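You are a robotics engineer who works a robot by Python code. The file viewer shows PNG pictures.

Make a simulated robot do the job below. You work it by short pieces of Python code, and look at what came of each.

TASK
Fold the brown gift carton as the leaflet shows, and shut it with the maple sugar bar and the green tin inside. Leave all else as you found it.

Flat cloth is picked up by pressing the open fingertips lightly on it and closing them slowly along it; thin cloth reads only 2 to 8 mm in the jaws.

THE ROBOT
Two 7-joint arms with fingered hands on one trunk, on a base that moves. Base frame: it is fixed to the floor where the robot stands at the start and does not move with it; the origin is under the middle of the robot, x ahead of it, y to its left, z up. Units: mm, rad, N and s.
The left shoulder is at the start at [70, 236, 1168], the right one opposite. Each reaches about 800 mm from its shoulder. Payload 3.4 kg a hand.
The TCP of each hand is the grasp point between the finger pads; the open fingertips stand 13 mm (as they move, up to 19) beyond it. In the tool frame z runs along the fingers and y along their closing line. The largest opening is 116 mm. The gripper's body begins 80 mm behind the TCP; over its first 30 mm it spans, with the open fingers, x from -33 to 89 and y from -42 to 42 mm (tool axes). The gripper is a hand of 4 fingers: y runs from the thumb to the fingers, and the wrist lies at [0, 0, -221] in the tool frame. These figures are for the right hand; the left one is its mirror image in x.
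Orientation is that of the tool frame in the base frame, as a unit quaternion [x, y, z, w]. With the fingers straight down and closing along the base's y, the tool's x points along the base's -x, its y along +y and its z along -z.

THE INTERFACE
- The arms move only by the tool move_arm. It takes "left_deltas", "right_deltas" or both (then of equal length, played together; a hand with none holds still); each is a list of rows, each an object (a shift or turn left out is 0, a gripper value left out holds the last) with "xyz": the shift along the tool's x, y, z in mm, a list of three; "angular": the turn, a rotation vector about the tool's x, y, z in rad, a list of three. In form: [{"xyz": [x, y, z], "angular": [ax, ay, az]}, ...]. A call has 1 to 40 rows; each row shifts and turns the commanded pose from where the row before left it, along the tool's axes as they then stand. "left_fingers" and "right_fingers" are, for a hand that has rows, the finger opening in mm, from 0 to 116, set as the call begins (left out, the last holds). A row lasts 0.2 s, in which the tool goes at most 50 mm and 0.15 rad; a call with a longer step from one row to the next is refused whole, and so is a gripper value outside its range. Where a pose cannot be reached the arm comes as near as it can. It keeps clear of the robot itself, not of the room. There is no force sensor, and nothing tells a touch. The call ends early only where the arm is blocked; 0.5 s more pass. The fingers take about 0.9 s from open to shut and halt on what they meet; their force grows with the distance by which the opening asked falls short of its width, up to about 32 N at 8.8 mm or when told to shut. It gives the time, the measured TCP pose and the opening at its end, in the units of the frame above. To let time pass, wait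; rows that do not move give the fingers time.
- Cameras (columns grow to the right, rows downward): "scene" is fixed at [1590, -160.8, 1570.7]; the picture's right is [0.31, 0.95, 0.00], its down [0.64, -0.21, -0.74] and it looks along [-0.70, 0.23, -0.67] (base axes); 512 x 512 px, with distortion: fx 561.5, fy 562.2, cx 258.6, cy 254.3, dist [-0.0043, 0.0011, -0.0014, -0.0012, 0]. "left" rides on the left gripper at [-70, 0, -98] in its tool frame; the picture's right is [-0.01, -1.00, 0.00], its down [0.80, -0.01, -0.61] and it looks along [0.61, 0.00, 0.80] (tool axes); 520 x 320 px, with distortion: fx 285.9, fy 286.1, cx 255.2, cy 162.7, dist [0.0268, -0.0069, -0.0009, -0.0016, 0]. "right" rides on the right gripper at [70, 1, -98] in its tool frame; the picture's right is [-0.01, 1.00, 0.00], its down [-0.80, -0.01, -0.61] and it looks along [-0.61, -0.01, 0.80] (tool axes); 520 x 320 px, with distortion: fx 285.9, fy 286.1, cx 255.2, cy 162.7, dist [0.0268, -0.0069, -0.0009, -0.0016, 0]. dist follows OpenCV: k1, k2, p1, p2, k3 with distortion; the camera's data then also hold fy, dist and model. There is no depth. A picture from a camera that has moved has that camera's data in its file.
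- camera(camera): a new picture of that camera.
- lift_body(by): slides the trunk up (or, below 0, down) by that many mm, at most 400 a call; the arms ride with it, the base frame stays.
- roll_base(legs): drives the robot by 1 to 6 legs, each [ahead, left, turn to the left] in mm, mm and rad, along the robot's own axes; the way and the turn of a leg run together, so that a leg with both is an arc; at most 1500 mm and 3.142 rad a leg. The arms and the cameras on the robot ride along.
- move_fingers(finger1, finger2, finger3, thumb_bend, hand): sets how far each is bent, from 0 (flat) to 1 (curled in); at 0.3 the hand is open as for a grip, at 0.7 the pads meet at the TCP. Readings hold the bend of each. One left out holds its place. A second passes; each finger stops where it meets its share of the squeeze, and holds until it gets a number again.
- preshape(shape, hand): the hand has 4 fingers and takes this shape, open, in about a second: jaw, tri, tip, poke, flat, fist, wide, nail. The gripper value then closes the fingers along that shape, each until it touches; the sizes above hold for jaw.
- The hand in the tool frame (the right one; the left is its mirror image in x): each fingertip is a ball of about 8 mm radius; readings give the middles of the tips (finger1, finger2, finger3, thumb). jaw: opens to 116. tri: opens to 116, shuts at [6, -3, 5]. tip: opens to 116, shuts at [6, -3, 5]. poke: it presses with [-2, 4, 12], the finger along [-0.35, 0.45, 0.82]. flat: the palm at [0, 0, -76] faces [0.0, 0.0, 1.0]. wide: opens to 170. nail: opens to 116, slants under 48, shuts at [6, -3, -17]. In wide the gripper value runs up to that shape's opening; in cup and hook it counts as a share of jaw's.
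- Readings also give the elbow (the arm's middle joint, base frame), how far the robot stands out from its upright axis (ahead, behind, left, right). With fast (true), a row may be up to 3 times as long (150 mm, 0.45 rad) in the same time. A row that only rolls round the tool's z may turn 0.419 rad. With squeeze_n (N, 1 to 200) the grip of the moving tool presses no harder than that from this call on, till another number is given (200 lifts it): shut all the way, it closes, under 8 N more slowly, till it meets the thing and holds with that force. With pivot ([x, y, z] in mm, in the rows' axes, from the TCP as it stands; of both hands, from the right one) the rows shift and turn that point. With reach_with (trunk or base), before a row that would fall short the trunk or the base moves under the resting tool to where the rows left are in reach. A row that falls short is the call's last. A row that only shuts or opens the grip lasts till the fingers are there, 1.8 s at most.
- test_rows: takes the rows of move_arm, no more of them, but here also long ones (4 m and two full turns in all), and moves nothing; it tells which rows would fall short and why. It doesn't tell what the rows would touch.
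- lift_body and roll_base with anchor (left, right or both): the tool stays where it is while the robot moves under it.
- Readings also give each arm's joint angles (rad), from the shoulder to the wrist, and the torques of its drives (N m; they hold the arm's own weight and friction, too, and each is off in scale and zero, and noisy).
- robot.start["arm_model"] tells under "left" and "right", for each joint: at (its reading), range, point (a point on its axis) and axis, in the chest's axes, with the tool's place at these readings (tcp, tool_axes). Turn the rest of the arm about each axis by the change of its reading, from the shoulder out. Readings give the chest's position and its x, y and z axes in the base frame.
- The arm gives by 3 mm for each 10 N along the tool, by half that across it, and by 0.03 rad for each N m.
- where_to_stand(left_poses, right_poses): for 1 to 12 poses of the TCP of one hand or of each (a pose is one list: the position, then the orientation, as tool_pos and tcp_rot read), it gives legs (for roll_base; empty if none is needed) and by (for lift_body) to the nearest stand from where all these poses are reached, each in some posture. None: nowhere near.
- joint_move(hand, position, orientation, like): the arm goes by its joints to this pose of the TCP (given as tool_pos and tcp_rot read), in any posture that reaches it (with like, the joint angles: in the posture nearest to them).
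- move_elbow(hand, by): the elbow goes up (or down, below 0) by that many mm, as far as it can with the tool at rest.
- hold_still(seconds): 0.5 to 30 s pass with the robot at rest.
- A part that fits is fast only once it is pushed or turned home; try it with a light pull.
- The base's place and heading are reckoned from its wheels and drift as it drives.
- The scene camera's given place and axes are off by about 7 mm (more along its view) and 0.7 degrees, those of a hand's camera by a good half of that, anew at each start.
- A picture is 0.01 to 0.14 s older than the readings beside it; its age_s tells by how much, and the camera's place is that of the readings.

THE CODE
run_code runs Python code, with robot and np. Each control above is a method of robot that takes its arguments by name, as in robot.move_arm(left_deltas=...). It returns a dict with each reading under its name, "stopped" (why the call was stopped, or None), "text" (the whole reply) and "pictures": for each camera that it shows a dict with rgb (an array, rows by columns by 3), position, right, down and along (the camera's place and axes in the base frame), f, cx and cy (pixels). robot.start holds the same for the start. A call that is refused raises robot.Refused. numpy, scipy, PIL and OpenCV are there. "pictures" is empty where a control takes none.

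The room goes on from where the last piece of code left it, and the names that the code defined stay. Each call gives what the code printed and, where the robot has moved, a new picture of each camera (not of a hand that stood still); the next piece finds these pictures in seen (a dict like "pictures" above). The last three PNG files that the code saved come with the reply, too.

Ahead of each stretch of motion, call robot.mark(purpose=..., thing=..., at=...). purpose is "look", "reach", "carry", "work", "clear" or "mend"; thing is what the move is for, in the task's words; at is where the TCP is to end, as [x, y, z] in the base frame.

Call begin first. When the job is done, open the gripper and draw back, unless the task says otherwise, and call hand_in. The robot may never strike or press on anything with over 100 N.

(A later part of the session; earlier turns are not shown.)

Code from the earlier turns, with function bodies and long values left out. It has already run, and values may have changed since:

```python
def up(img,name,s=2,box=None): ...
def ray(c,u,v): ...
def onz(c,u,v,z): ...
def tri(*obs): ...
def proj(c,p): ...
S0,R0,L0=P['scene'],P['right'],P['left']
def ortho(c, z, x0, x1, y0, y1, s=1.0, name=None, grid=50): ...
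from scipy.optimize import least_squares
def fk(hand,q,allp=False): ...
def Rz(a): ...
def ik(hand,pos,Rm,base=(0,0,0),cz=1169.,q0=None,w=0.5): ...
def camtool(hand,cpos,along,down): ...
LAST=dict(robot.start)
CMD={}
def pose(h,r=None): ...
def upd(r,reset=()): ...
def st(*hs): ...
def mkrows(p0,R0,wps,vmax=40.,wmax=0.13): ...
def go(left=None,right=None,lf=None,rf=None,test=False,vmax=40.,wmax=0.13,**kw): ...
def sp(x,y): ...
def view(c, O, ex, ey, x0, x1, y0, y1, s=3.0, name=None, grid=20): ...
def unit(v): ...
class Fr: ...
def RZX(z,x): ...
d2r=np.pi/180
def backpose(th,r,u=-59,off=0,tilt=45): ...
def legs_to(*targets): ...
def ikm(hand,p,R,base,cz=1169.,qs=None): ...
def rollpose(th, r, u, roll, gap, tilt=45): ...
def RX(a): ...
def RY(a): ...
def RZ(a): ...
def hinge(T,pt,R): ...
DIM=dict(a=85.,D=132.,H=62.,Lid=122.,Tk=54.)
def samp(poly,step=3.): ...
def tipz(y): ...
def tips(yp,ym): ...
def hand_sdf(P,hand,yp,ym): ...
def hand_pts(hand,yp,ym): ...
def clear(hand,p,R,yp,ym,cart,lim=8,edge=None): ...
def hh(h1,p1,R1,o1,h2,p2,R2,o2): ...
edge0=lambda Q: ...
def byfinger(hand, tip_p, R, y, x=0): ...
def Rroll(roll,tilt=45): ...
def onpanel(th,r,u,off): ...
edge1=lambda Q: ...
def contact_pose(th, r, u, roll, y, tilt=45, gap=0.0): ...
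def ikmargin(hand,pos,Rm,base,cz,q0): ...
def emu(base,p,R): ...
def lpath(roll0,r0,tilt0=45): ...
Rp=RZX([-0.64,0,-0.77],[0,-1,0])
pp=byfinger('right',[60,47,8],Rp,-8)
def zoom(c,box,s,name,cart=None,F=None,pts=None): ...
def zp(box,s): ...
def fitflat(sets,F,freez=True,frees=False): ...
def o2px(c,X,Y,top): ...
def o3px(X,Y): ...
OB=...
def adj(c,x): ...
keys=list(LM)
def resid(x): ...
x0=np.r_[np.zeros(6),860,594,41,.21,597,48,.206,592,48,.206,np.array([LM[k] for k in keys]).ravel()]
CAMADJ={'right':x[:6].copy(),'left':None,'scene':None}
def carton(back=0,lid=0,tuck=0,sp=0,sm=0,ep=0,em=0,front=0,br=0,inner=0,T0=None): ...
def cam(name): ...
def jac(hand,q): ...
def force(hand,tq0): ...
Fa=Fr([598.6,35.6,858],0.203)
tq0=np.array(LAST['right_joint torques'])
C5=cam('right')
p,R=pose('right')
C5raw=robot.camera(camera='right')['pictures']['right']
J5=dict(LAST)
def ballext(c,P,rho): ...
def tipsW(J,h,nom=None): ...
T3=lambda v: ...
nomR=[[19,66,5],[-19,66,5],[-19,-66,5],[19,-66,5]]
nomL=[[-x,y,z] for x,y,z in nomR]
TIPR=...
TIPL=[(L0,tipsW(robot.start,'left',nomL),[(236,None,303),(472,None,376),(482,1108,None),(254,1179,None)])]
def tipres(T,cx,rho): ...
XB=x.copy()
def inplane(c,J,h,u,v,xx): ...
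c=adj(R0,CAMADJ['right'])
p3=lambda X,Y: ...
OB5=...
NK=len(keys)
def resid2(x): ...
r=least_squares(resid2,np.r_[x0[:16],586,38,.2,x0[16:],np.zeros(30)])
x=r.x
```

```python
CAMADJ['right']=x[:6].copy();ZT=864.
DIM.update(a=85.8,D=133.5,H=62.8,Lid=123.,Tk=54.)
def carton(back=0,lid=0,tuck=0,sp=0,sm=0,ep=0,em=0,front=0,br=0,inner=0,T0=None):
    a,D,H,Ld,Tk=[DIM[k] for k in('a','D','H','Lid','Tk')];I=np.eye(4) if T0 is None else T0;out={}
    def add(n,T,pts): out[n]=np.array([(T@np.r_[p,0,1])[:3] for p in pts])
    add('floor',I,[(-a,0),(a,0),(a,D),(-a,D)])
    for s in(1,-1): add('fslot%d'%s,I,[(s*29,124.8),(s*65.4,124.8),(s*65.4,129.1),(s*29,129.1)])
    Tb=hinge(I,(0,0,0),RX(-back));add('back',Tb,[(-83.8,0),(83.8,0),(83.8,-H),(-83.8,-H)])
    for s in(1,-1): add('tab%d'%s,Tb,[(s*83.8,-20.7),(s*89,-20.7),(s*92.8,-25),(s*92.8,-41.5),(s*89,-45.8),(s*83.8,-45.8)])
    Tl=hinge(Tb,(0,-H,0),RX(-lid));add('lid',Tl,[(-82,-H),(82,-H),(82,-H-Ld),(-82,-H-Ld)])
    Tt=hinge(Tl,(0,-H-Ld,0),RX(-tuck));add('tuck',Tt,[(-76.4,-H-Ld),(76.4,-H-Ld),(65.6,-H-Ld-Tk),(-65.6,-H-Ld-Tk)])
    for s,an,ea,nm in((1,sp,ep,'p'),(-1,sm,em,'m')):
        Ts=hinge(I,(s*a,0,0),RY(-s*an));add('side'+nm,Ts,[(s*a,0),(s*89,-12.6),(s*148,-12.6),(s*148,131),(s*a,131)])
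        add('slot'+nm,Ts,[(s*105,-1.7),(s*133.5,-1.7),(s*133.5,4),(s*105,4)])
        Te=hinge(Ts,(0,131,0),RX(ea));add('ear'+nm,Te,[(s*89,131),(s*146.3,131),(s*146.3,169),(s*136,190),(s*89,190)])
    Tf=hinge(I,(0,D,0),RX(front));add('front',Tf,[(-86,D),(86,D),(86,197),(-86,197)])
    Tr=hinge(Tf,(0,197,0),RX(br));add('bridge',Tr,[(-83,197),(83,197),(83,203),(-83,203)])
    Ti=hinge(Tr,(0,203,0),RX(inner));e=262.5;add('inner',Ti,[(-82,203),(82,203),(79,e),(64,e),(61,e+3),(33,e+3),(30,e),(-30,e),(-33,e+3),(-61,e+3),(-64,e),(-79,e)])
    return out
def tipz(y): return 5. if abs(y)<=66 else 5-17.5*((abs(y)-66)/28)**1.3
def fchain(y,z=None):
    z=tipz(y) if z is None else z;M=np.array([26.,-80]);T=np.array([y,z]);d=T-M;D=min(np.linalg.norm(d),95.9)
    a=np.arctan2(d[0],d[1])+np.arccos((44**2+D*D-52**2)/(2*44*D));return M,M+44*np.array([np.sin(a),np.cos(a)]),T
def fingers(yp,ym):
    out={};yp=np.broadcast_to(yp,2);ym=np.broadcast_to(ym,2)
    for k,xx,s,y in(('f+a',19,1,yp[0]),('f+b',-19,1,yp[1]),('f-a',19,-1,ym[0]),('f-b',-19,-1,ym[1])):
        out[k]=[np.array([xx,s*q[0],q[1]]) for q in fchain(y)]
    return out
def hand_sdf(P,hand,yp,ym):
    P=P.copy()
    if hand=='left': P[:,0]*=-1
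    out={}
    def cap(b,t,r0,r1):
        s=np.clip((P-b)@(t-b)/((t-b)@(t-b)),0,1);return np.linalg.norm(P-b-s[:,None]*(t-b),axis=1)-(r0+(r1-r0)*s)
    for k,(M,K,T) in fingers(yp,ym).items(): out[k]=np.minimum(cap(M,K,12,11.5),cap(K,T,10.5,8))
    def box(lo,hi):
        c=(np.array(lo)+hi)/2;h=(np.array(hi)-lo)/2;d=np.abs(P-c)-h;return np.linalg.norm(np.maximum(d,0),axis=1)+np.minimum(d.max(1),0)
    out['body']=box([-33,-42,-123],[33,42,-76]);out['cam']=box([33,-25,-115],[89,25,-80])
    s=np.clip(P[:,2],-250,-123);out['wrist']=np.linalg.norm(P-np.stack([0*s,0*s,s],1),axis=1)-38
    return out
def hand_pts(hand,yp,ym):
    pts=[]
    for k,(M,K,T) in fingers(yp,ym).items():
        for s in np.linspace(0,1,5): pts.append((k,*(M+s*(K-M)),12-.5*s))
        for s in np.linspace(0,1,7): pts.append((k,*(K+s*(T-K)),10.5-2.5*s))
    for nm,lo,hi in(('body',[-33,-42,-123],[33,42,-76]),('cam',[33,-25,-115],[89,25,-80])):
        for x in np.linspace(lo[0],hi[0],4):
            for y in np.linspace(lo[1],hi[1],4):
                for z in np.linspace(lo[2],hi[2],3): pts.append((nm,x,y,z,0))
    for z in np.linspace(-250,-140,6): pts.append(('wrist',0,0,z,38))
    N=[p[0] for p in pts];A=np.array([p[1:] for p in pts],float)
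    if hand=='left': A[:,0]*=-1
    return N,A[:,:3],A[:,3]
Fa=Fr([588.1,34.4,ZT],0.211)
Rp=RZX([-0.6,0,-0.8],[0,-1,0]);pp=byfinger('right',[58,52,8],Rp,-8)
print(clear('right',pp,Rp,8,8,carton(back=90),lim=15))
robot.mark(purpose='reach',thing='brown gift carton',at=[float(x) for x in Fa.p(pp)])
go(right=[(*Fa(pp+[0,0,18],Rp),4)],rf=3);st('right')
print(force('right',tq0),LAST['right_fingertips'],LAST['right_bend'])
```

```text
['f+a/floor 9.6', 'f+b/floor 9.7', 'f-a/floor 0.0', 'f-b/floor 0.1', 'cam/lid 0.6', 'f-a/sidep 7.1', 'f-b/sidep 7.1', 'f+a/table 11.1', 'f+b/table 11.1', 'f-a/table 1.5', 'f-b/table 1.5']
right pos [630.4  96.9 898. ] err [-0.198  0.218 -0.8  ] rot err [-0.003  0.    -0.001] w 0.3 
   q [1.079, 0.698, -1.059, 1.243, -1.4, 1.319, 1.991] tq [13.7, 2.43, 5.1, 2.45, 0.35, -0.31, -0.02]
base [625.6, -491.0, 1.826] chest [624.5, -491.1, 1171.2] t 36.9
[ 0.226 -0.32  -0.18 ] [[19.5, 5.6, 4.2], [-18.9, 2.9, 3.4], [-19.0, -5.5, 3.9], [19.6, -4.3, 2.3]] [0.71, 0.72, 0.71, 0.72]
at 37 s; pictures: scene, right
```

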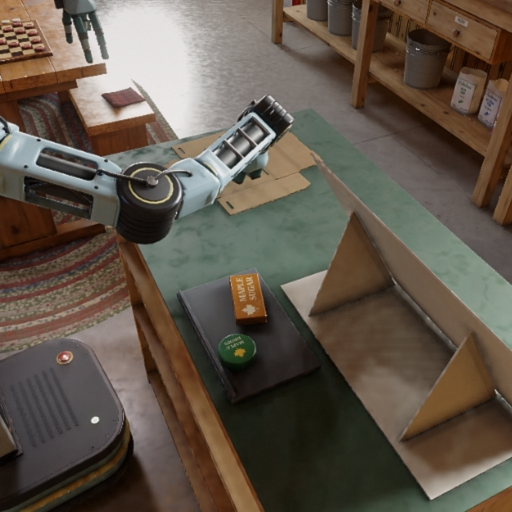

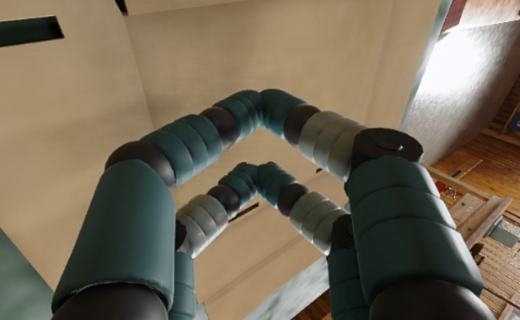

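```python
tq0=np.array(LAST['right_joint torques'])
pp=np.array([56,52,10.5])
go(right=[(*Fa(pp+[0,0,6],Rp),1),(*Fa(pp,Rp),2)]);st('right');Fz=force('right',tq0);print(Fz,LAST['right_fingertips'])
p,R=pose('right');print([Fa.inv(p+R@np.array(t)) for t in LAST['right_fingertips']])
F1=Fr(Fa.p(0,-130,0),Fa.a)
if 4<Fz[2]<20:
    robot.mark(purpose='carry',thing='brown gift carton',at=[float(x) for x in F1.p(pp)])
    go(right=[(*F1(pp,Rp),7)]);st('right');print(force('right',tq0))
C6=cam('right');_=zoom(C6,(0,0,520,320),3,'z1.png',carton(),F1)
```

```text
right pos [631.3  97.9 876.5] err [-0.667  0.925  2.   ] rot err [ 0.003  0.005 -0.004] w 0.3 
   q [1.045, 0.684, -1.066, 1.208, -1.405, 1.285, 1.948] tq [10.38, 1.79, 2.43, 0.97, -0.3, 0.2, 0.01]
base [625.6, -491.0, 1.826] chest [624.1, -491.6, 1170.3] t 38.0
[0.596 0.733 6.843] [[19.5, 5.6, 4.2], [-18.9, 2.9, 3.4], [-19.3, -4.9, 4.0], [19.6, -4.3, 2.3]]
[array([48.455, 33.575, 12.461]), array([51.26 , 71.966, 11.608]), array([57.118, 72.359,  6.423]), array([57.494, 33.451,  8.   ])]
right pos [658.  -29.6 876.6] err [-1.194  0.542  2.1  ] rot err [ 0.008  0.004 -0.002] w 0.3 
   q [0.826, 1.086, -1.058, 1.902, -1.435, 1.08, 2.215] tq [6.55, 4.12, 2.37, 1.53, 0.24, 0.86, 0.0]
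base [625.6, -491.0, 1.826] chest [624.5, -491.2, 1170.2] t 40.0
[-1.334  3.524  9.162]
at 40 s; pictures: scene, right, z1.png
```

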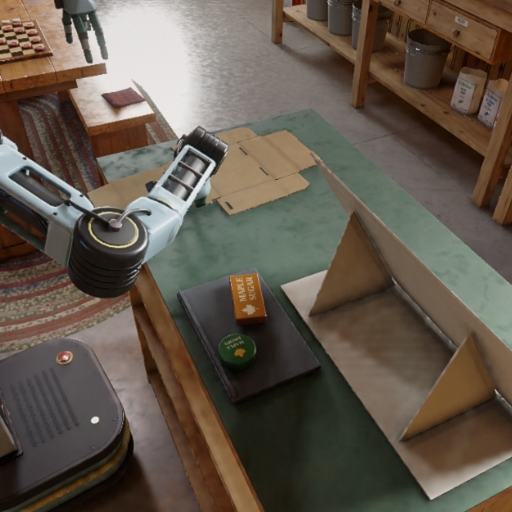

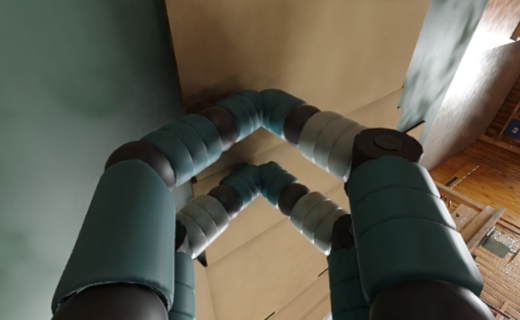

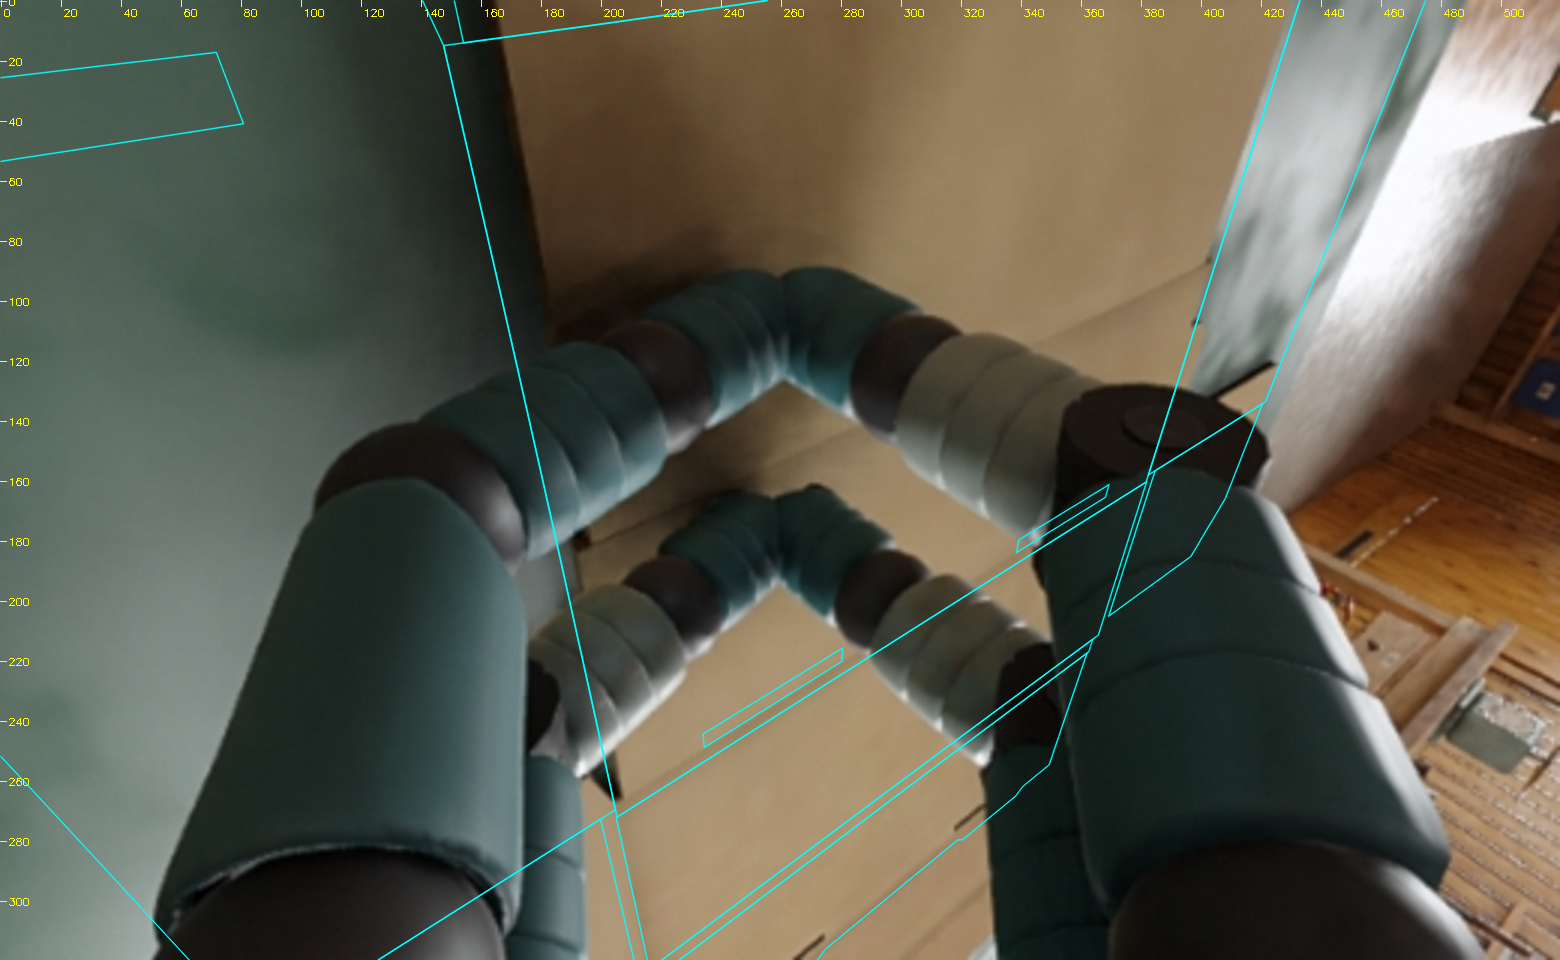

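```python
Rv_=RZX([0,0,-1],[1,0,0]);ph=np.array([25,66,9.5])
print(ikm('right',*Fa(ph,Rv_),LAST['robot x, y, heading']))
print(clear('right',ph,Rv_,43,43,carton(back=90),lim=15))
robot.mark(purpose='mend',thing='brown gift carton',at=[float(x) for x in Fa.p(ph)])
pc=Fa.inv(CMD['right'][0])
go(right=[(*Fa(pc+[0,5,35],Rp),1)])
go(right=[Fa(ph+[0,0,30],Rv_)],rf=70,wmax=0.145);st('right')
C7=cam('right');_=zoom(C7,(0,0,520,320),3,'z1.png',carton(),Fa)
```

```text
(array([ 1.116,  0.239, -0.956,  1.038, -2.208,  1.728,  0.651]), np.float64(0.004171647919116285), np.float64(0.2789846937683693))
['f+a/floor -3.3', 'f+b/floor -3.2', 'f-a/floor -3.3', 'f-b/floor -3.2', 'f+a/back 0.9', 'f+b/back 0.8', 'f+a/lid 2.8', 'f+b/lid 2.8', 'f+a/table -2.0', 'f+b/table -2.0', 'f-a/table -2.0', 'f-b/table -2.0']
right pos [599.  106.2 904.3] err [0.277 2.028 0.8  ] rot err [-0.002 -0.002  0.003] w 70.6 
   q [1.367, 0.337, -1.349, 1.061, -1.813, 1.609, 0.738] tq [15.2, 0.56, 4.68, 1.67, -0.1, -0.07, -0.02]
base [625.6, -491.0, 1.826] chest [624.0, -489.7, 1171.0] t 44.0
at 44 s; pictures: scene, right, z1.png
```

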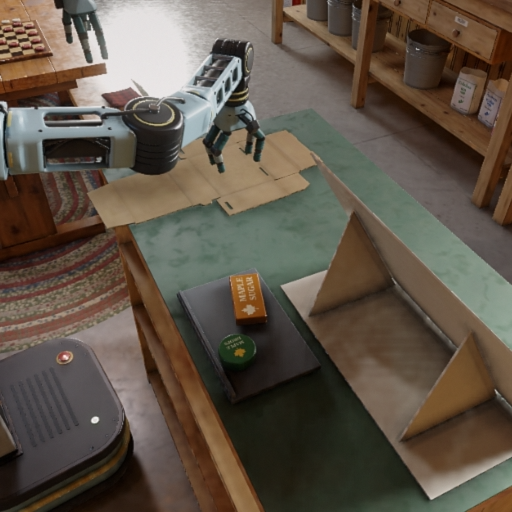

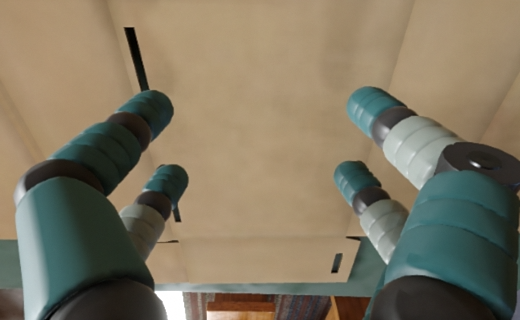

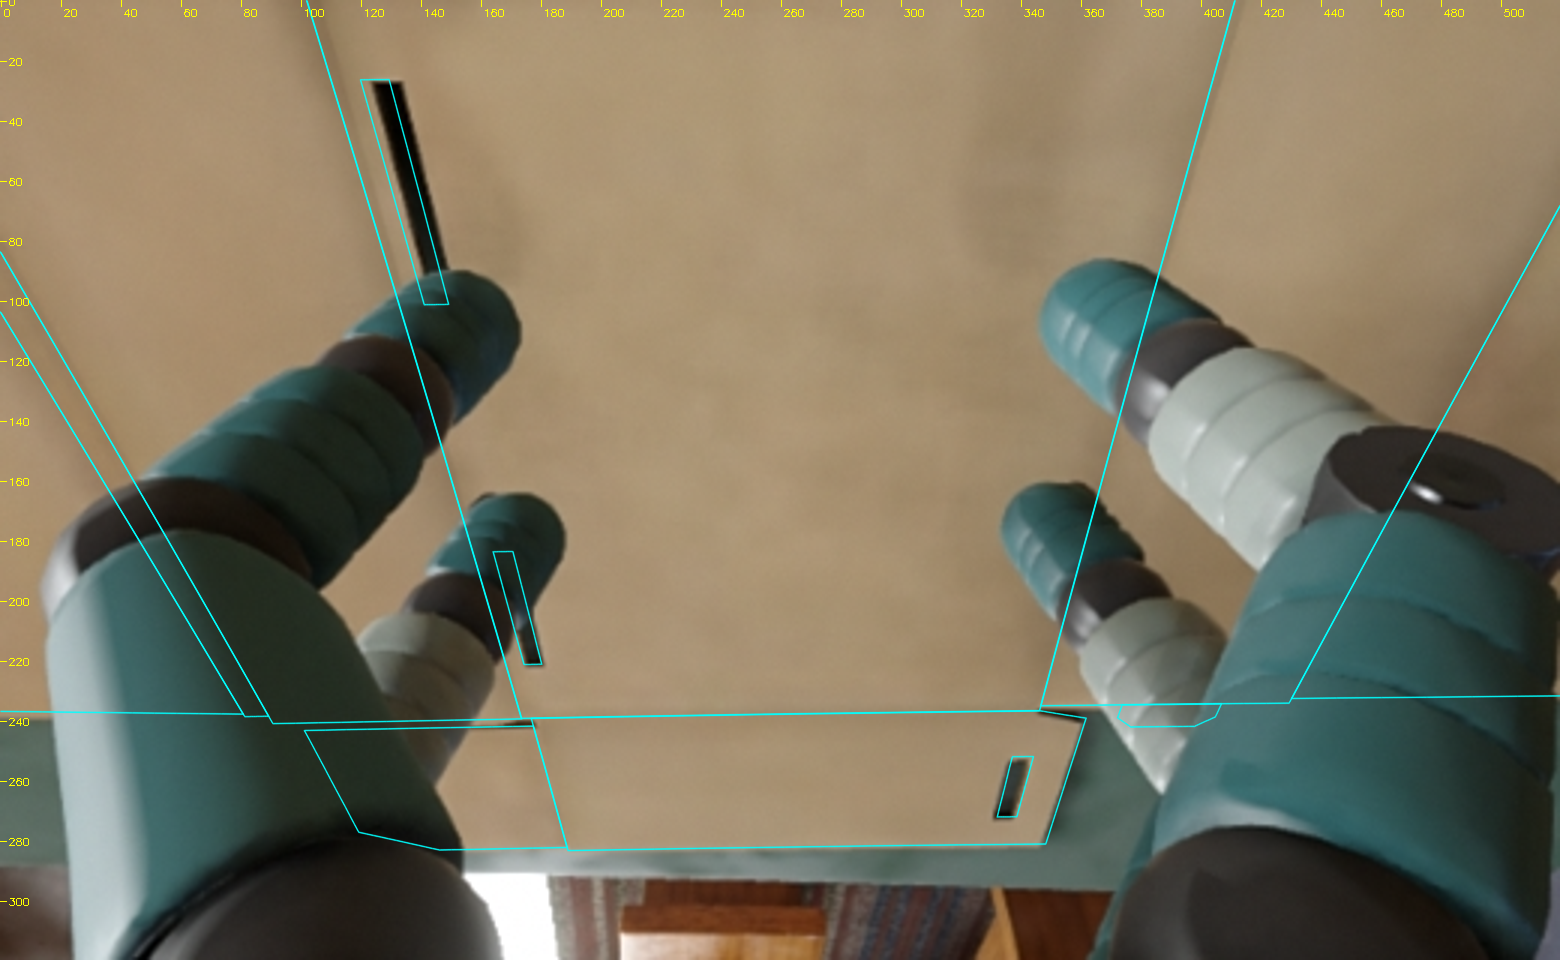

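```python
tq0=np.array(LAST['right_joint torques']);ph=np.array([25,71,9.5])
robot.mark(purpose='carry',thing='brown gift carton',at=[float(x) for x in F1.p(ph)])
go(right=[(*Fa(ph+[0,0,6],Rv_),1),(*Fa(ph,Rv_),2),(*Fa(ph+[0,-30,0],Rv_),3)]);st('right');print(force('right',tq0),LAST['right_fingertips'])
C7=cam('right');_=zoom(C7,(0,0,520,320),3,'z1.png',carton(),Fr(Fa.p(0,-30,0),Fa.a))
```

```text
right pos [603.6  81.8 875.8] err [-0.359  2.073  2.3  ] rot err [-0.     0.002  0.001] w 69.9 
   q [1.3, 0.408, -1.37, 1.215, -1.836, 1.564, 0.826] tq [10.13, -0.02, 1.95, 1.39, 0.57, 0.69, -0.07]
base [625.6, -490.9, 1.826] chest [624.0, -490.1, 1170.0] t 45.7
[-1.095  4.312  7.579] [[19.4, 42.2, 4.4], [-18.5, 41.4, 3.7], [-19.2, -44.2, 4.6], [17.4, -43.9, 4.4]]
at 46 s; pictures: scene, right, z1.png
```

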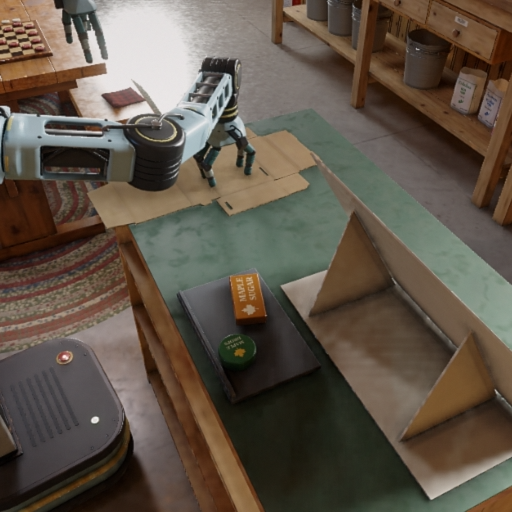

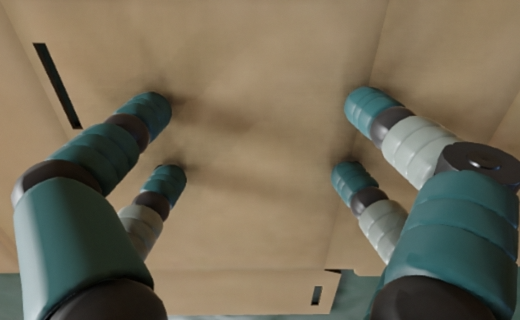

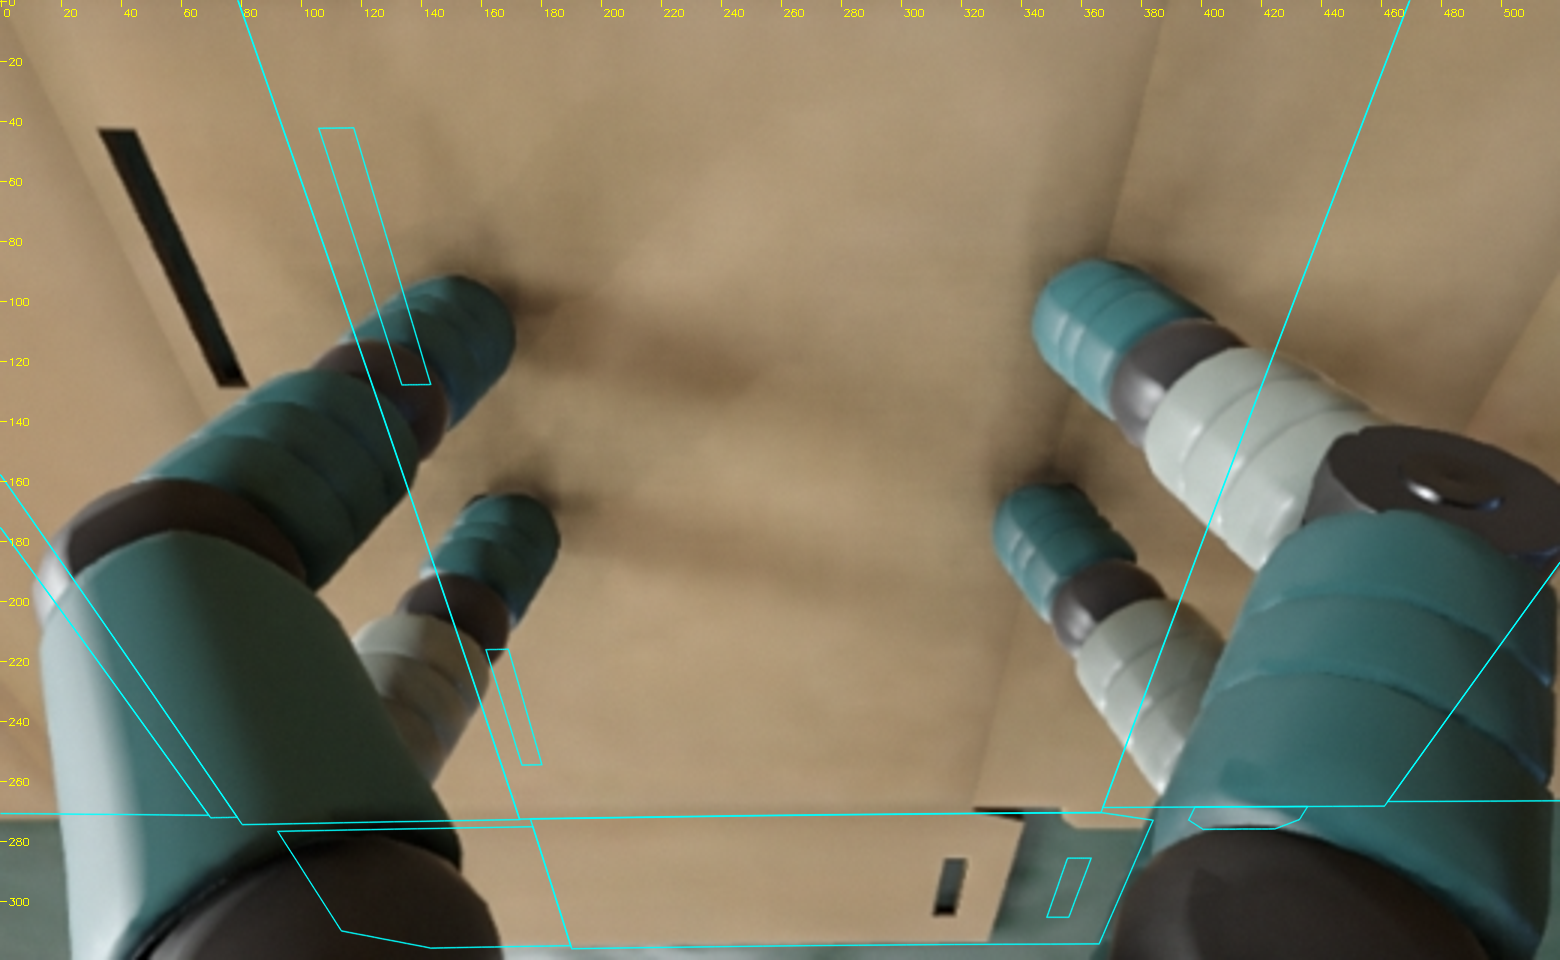

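```python
Lc=cam('left');Sc=cam('scene')
_=zoom(Lc,(360,0,520,200),6,'z1.png',carton(),Fa)
_=view(adj(R0,CAMADJ['right']),[XB[13],XB[14],ZT],Rz(XB[15])[:,0],Rz(XB[15])[:,1],-160,160,-270,-100,4,'o2.png')
```

```text
at 46 s; pictures: z1.png, o2.png
```

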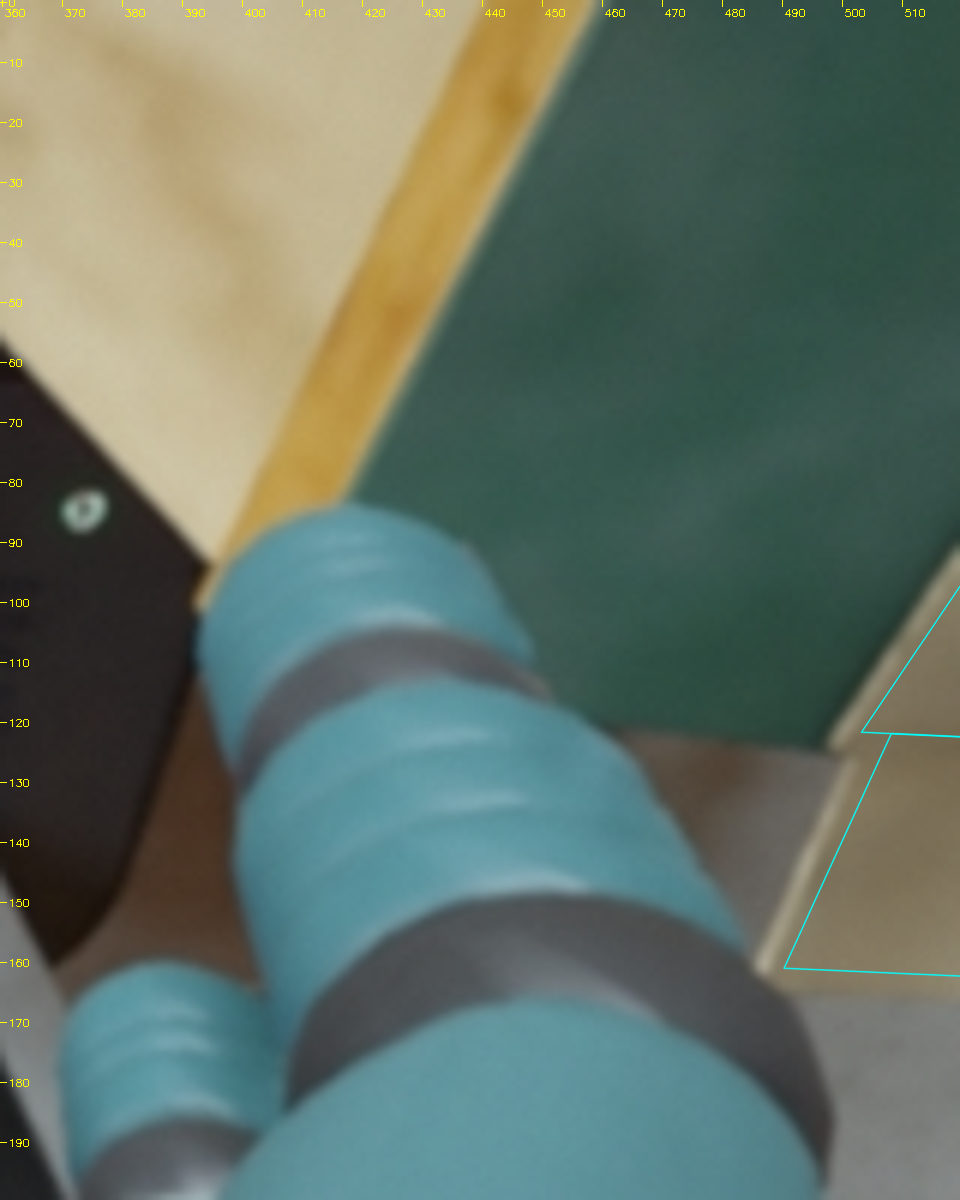

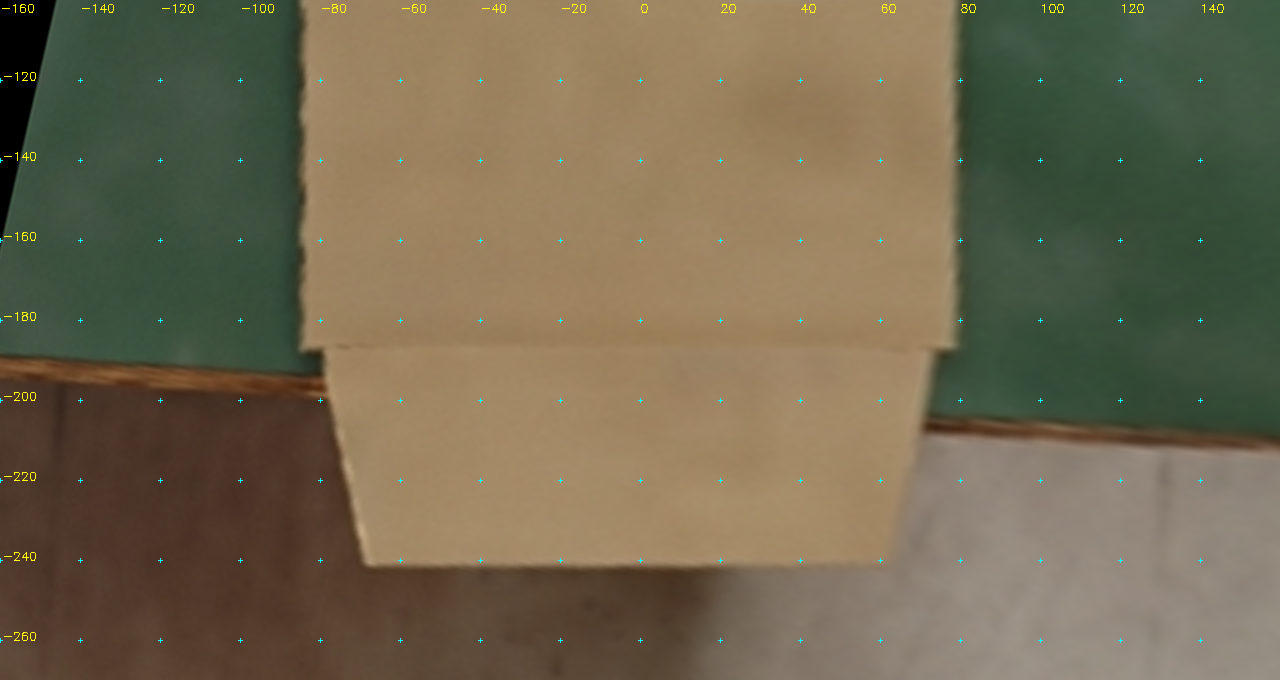

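```python
edge0=lambda Q:-196-0.08*Q[:,0]
def cpose(th,r,u,R,yp,gap=0.,lid=0):
    c=carton(back=th,lid=lid);P=np.vstack([samp(c[k]) for k in('back','lid','tuck')])
    for off in np.arange(-45,0,0.5):
        p=byfinger('left',onpanel(th,r,u,off),R,yp,19);d=hand_sdf((P-p)@R,'left',yp,yp)
        if min(d['f+a'].min(),d['f+b'].min())<gap+0.3: break
    return p,R,off
bs=LAST['robot x, y, heading'];res=[]
for roll in[35,45,55,65]:
  for tilt in[35,45,55]:
    for yp in[15,35]:
      p,R,off=cpose(0,226,-54,Rroll(roll,tilt),yp)
      cl=clear('left',p+[0,0,-6],R,yp,66,carton(),7,edge0);cl=[c for c in cl if not c.startswith('f+b/tuck')]
      q,er,m=ikm('left',*Fa(p,R),bs) if len(cl)==0 else (0,0,0)
      print(roll,tilt,yp,off,p,cl,q,round(er,1))
```

```text
35 35 15 -8.0 [ -68.994 -206.996   -2.995] ['f+a/table 2.6', 'cam/table -16.2'] 0 0
35 35 35 -9.5 [ -68.994 -195.525   11.888] ['f+a/table 2.6', 'cam/table -14.9'] 0 0
35 45 15 -8.0 [ -70.971 -209.287   -1.391] ['f+a/table 6.5'] 0 0
35 45 35 -11.0 [ -70.971 -197.816   11.992] ['f+a/table 6.5'] 0 0
35 55 15 -8.5 [ -72.432 -211.824   -0.114] [] [ 0.621  0.841 -1.727  2.447 -0.495 -0.997 -1.506] 0.0
35 55 35 -12.5 [ -72.432 -200.353   12.269] [] [ 0.718  0.837 -1.748  2.465 -0.421 -1.015 -1.493] 0.0
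45 35 15 -8.5 [ -68.994 -206.416   -6.871] ['f+a/table 6.1', 'cam/table -12.8'] 0 0
45 35 35 -11.5 [ -68.994 -192.274    4.271] ['f+a/table 6.1', 'cam/table -25.2'] 0 0
45 45 15 -10.0 [ -70.971 -208.393   -6.393] ['cam/table 5.9'] 0 0
45 45 35 -14.0 [ -70.971 -194.251    3.749] ['cam/table 3.2'] 0 0
45 55 15 -11.0 [ -72.432 -210.584   -5.203] [] [ 0.296  0.823 -1.319  2.466 -0.144 -0.949 -1.831] 0.0
45 55 35 -15.5 [ -72.432 -196.441    4.439] [] [ 0.389  0.822 -1.331  2.464 -0.07  -0.964 -1.818] 0.0
55 35 15 -10.5 [ -68.994 -206.431  -12.296] ['f-a/lid -3.4', 'f-a/table -2.0', 'cam/table -24.6'] 0 0
55 35 35 -13.5 [ -68.994 -190.048   -3.825] ['f-a/lid 4.9', 'f-a/table 6.4', 'cam/table -25.7'] 0 0
55 45 15 -12.5 [ -70.971 -208.035  -12.006] ['f-a/lid -1.9', 'f-a/table -0.6', 'cam/table 3.1'] 0 0
55 45 35 -16.5 [ -70.971 -191.652   -4.534] ['f-a/lid 5.5', 'f-a/table 6.9', 'cam/table 0.1'] 0 0
55 55 15 -14.0 [ -72.432 -209.811  -10.968] ['f-a/lid 1.2', 'f-a/table 2.1'] 0 0
55 55 35 -19.5 [ -72.432 -193.428   -4.997] ['f-a/lid 6.9'] 0 0
65 35 15 -13.0 [ -68.994 -207.04   -18.167] ['f-a/lid 0.2', 'f-a/table -19.5', 'cam/table -36.6'] 0 0
65 35 35 -15.5 [ -68.994 -188.914  -12.215] ['f-a/lid -5.0', 'f-a/table -13.5', 'body/table 4.2', 'cam/table -37.7'] 0 0
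65 45 15 -16.0 [ -70.971 -208.222  -18.633] ['f-a/lid 0.5', 'f-b/lid 4.3', 'f-a/table -18.6', 'f-b/table 5.7', 'cam/table 2.1'] 0 0
65 45 35 -19.5 [ -70.971 -190.096  -13.68 ] ['f-a/lid -3.2', 'f-a/table -13.7', 'cam/table -20.4'] 0 0
65 55 15 -17.5 [ -72.432 -209.531  -17.326] ['f-a/lid 0.1', 'f-b/lid 2.8', 'f-a/table -15.5', 'f-b/table 4.2'] 0 0
65 55 35 -24.0 [ -72.432 -191.404  -15.373] ['f-a/lid -1.1', 'f-b/lid 4.7', 'f-a/table -13.6', 'f-b/table 6.2', 'cam/table 3.8'] 0 0
at 46 s; pictures: none, as the robot has not moved
```

```python
def Rrho(rho,tilt=45):
    z=np.array([np.cos(tilt*d2r),0,-np.sin(tilt*d2r)]);up_=np.array([z[2]*-1,0,z[0]])
    return RZX(z,np.cos(rho*d2r)*np.array([0,-1,0])+np.sin(rho*d2r)*up_)
def cpose(th,r,u,R,yp,gap=0.,xx=0):
    c=carton(back=th);P=np.vstack([samp(c[k]) for k in('back','lid','tuck')])
    for off in np.arange(-50,0,0.5):
        p=byfinger('left',onpanel(th,r,u,off),R,yp,xx);d=hand_sdf((P-p)@R,'left',yp,yp)
        if min(d['f+a'].min(),d['f+b'].min())<gap+0.3: break
    return p,R,off
YL=35;PATH=[];q=None
for th,r,u,rho,tl in[(0,234,-50,0,42),(10,228,-52,10,42),(22,205,-54,22,43),(35,165,-55,36,45),(50,115,-56,52,45),(65,72,-56,70,45),(78,46,-56,84,45),(86,40,-56,90,45)]:
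    p,R,off=cpose(th,r,u,Rrho(rho,tl),YL);PATH.append((th,p,R))
    q,er,m=ikm('left',*Fa(p,R),bs)
    print(th,off,p,clear('left',p,R,YL,YL,carton(back=th),10,edge0),q,round(er,1),hh('left',p,R,(YL,YL),'right',ph,Rv_,(43,43)))
p,R=PATH[0][1:]
for dp in([0,0,-8],[-25,0,-8],[-60,0,5],[-80,0,60]): print(dp,clear('left',p+dp,R,YL,YL,carton(),12,edge0))
```

```text
0 -19.0 [ -30.296 -234.      10.356] ['f+a/tuck 0.0', 'f+b/tuck 8.3'] [ 0.672  0.747 -1.266  2.276 -2.053  0.888 -0.304] 0.0 (np.float64(171.0), 'cam', 'f+b')
10 -18.0 [ -32.652 -221.584   50.826] ['f+a/tuck 0.2', 'f+b/tuck 5.9'] [ 0.726  0.733 -1.172  2.31  -1.958  0.983 -0.102] 0.0 (np.float64(170.5), 'cam', 'f+b')
22 -18.0 [ -35.525 -183.704   87.249] ['f+a/lid 1.4', 'f+a/tuck 0.1', 'f+b/tuck 2.4'] [ 0.827  0.675 -1.077  2.223 -1.809  1.089  0.075] 0.0 (np.float64(152.5), 'cam', 'body')
35 -18.5 [ -38.513 -125.199  103.043] ['f+a/lid -0.1', 'f+b/lid 5.9', 'f+b/tuck 1.3'] [ 0.929  0.581 -1.031  2.006 -1.697  1.181  0.208] 0.0 (np.float64(104.3), 'f-a', 'f+b')
50 -25.5 [-44.299 -65.874  90.476] ['f+b/lid 0.3'] [ 0.963  0.496 -1.012  1.744 -1.634  1.205  0.297] 0.0 (np.float64(51.3), 'f-a', 'f+b')
65 -23.0 [-51.071 -18.384  67.534] ['f+b/lid 0.2', 'body/lid 9.1'] [ 0.981  0.41  -1.002  1.493 -1.601  1.217  0.429] 0.0 (np.float64(19.9), 'f-b', 'body')
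78 -15.5 [-56.949  10.083  47.895] ['f+a/back 8.4', 'f+b/back 6.7', 'f+b/lid 0.1', 'body/lid 7.9'] [ 0.993  0.345 -0.994  1.311 -1.585  1.222  0.544] 0.0 (np.float64(26.9), 'f-b', 'f+b')
86 -9.5 [-59.536  22.733  42.775] ['f+a/back 2.5', 'f+b/back 0.6', 'f+a/tab-1 6.4', 'f+b/lid 0.3', 'body/lid 7.9'] [ 1.007  0.312 -0.987  1.225 -1.576  1.23   0.594] 0.0 (np.float64(37.4), 'f+b', 'f+b')
[0, 0, -8] ['f+a/tuck 7.2']
[-25, 0, -8] []
[-60, 0, 5] []
[-80, 0, 60] []
at 46 s; pictures: none, as the robot has not moved
```

```python
ph=np.array([32,71,9.]);pc=Fa.inv(CMD['right'][0])
p0,Rl0=PATH[0][1:]
lw=[(*Fa(p0+[-85,0,60],Rl0),7),(*Fa(p0+[-50,0,-6],Rl0),2)]
rw=[(*Fa(pc+[0,0,10],Rv_),1),(*Fa(ph+[0,0,10],Rv_),2),(*Fa(ph,Rv_),2)]
go(left=lw,right=rw,test=True)
robot.mark(purpose='reach',thing='carton lid',at=[float(x) for x in Fa.p(p0)])
go(left=lw,right=rw,lf=54);st();print(force('right',tq0),LAST['left_fingertips'])
Lc=cam('left');_=zoom(Lc,(0,0,520,320),3,'z1.png',carton(),Fa)
```

```text
9 rows: every row is in reach
left fingertips at the last pose, as now bent (base frame): [[516.0, -203.0, 817.0], [524.0, -240.0, 817.0], [611.0, -222.0, 915.0], [603.0, -185.0, 915.0]]
right fingertips at the last pose, as now bent (base frame): [[632.0, 74.0, 869.0], [595.0, 66.0, 869.0], [577.0, 150.0, 868.0], [613.0, 158.0, 868.0]]
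left pos [ 561.2 -214.5  866.8] err [ 2.607 -3.273 -1.556] rot err [-0.001  0.002 -0.004] w 53.1 
   q [0.572, 0.927, -1.182, 2.323, -1.929, 0.84, -0.487] tq [5.68, 1.45, 4.02, 5.07, 0.21, -0.64, 0.14]
right pos [605.  111.4 876.3] err [0.48  0.873 3.3  ] rot err [0.    0.    0.001] w 69.9 
   q [1.326, 0.319, -1.37, 0.997, -1.831, 1.546, 0.7] tq [11.37, -0.34, 2.51, 0.63, -0.01, -0.13, -0.11]
base [625.6, -491.0, 1.826] chest [623.4, -491.3, 1172.4] t 48.1
[0.84  0.112 7.802] [[-18.7, 34.9, 5.0], [19.0, 34.6, 5.5], [17.9, -34.4, 5.3], [-19.6, -35.4, 4.8]]
at 48 s; pictures: scene, right, left, z1.png
```

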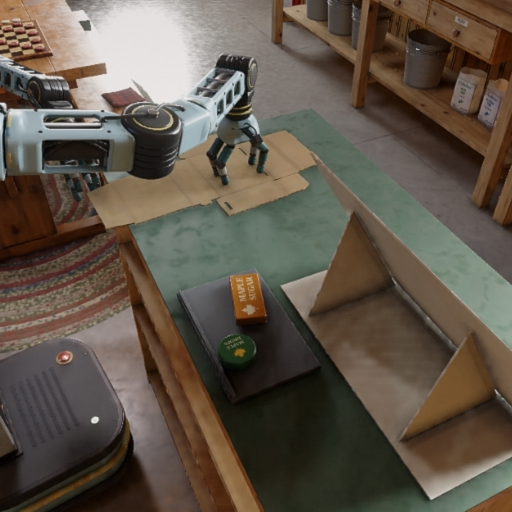

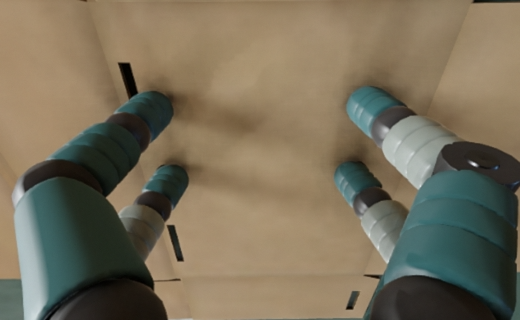

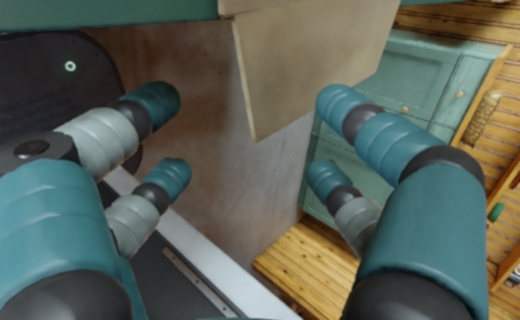

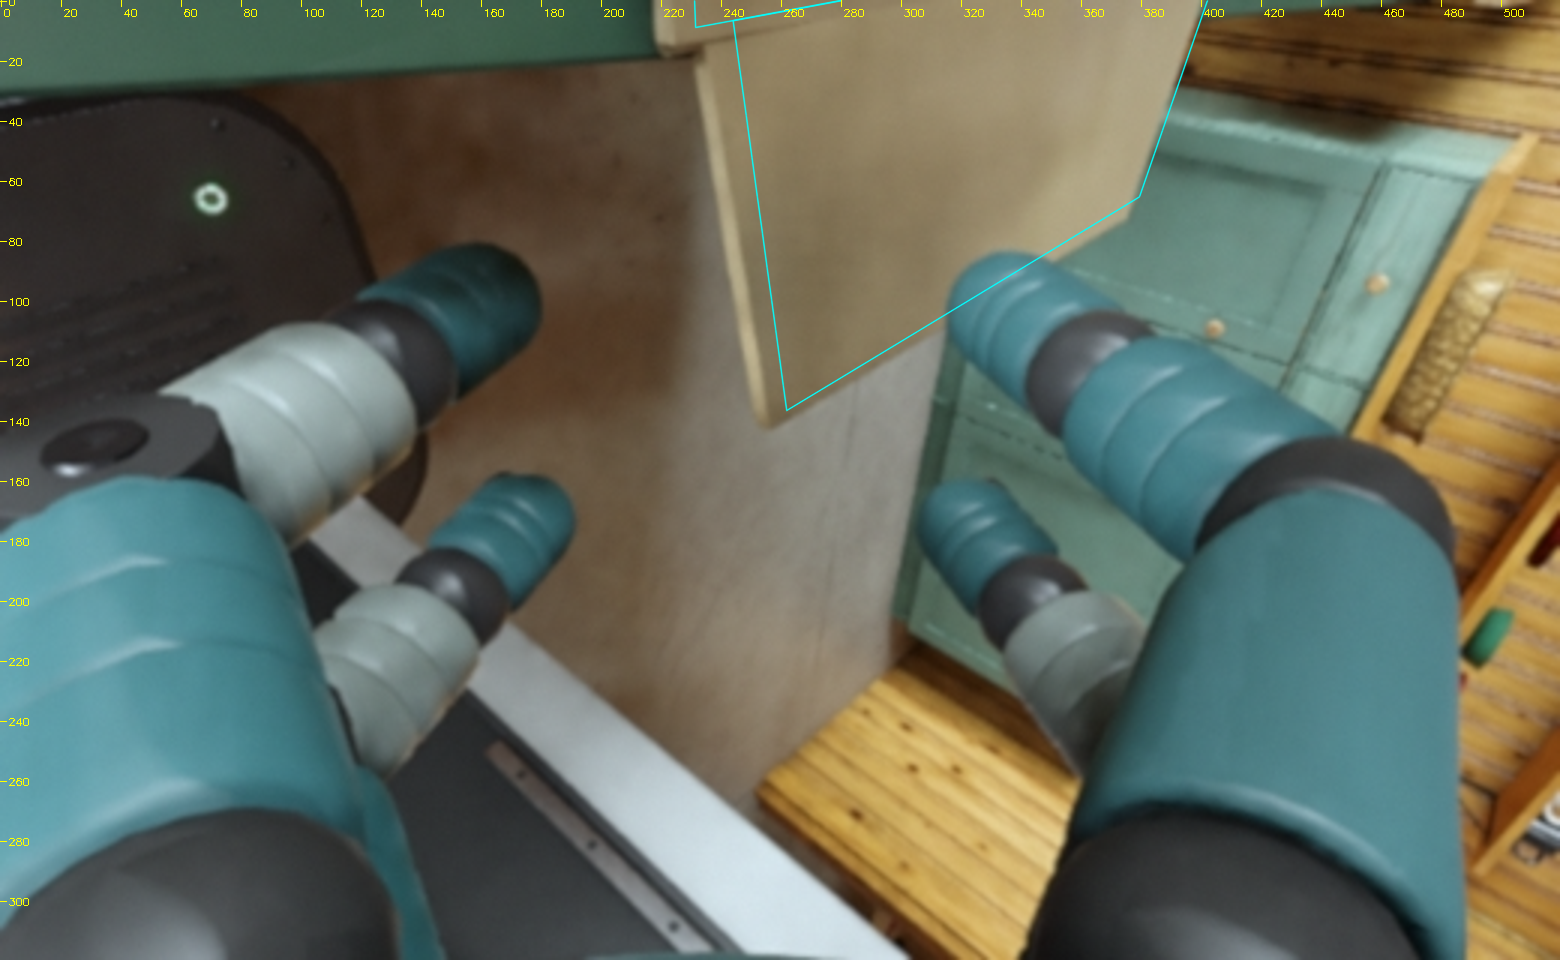

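```python
robot.mark(purpose='work',thing='carton back wall',at=[float(x) for x in Fa.p(PATH[-1][1])])
lw=[(*Fa(p0+[-3,2,-6],Rl0),2)]+[(*Fa(p,R),3) for th,p,R in PATH[1:3]]
go(left=lw,right=[(*Fa(ph+[0,0,-2],Rv_),1)]);st();print(force('right',tq0))
def show(cart,F,which=('left','right','scene'),sbox=(60,40,340,260)):
    for i,k in enumerate(which):
        c=cam(k);globals()['K'+k]=c
        if k=='scene': zoom(c,sbox,5,'z%s.png'%k,cart,F)
        else: zoom(c,(0,0,520,320),2.6,'z%s.png'%k,cart,F)
show(carton(back=22),Fa)
```

```text
left pos [ 593.4 -154.3  952.4] err [ 1.562 -1.63   1.151] rot err [-0.    -0.001 -0.003] w 53.9 
   q [0.778, 0.653, -1.035, 2.224, -1.831, 1.124, 0.061] tq [8.51, 0.72, 5.61, 3.51, 0.06, -0.83, 0.03]
right pos [605.  111.2 876.2] err [0.48  0.673 5.2  ] rot err [-0.002 -0.     0.001] w 69.4 
   q [1.328, 0.321, -1.368, 0.997, -1.829, 1.548, 0.7] tq [9.19, -0.56, 1.7, 0.43, 0.13, -0.1, -0.09]
base [625.6, -491.0, 1.826] chest [623.9, -492.2, 1171.2] t 50.3
[ 1.184  0.662 11.595]
at 50 s; pictures: scene, left, zleft.png, zright.png, zscene.png
```

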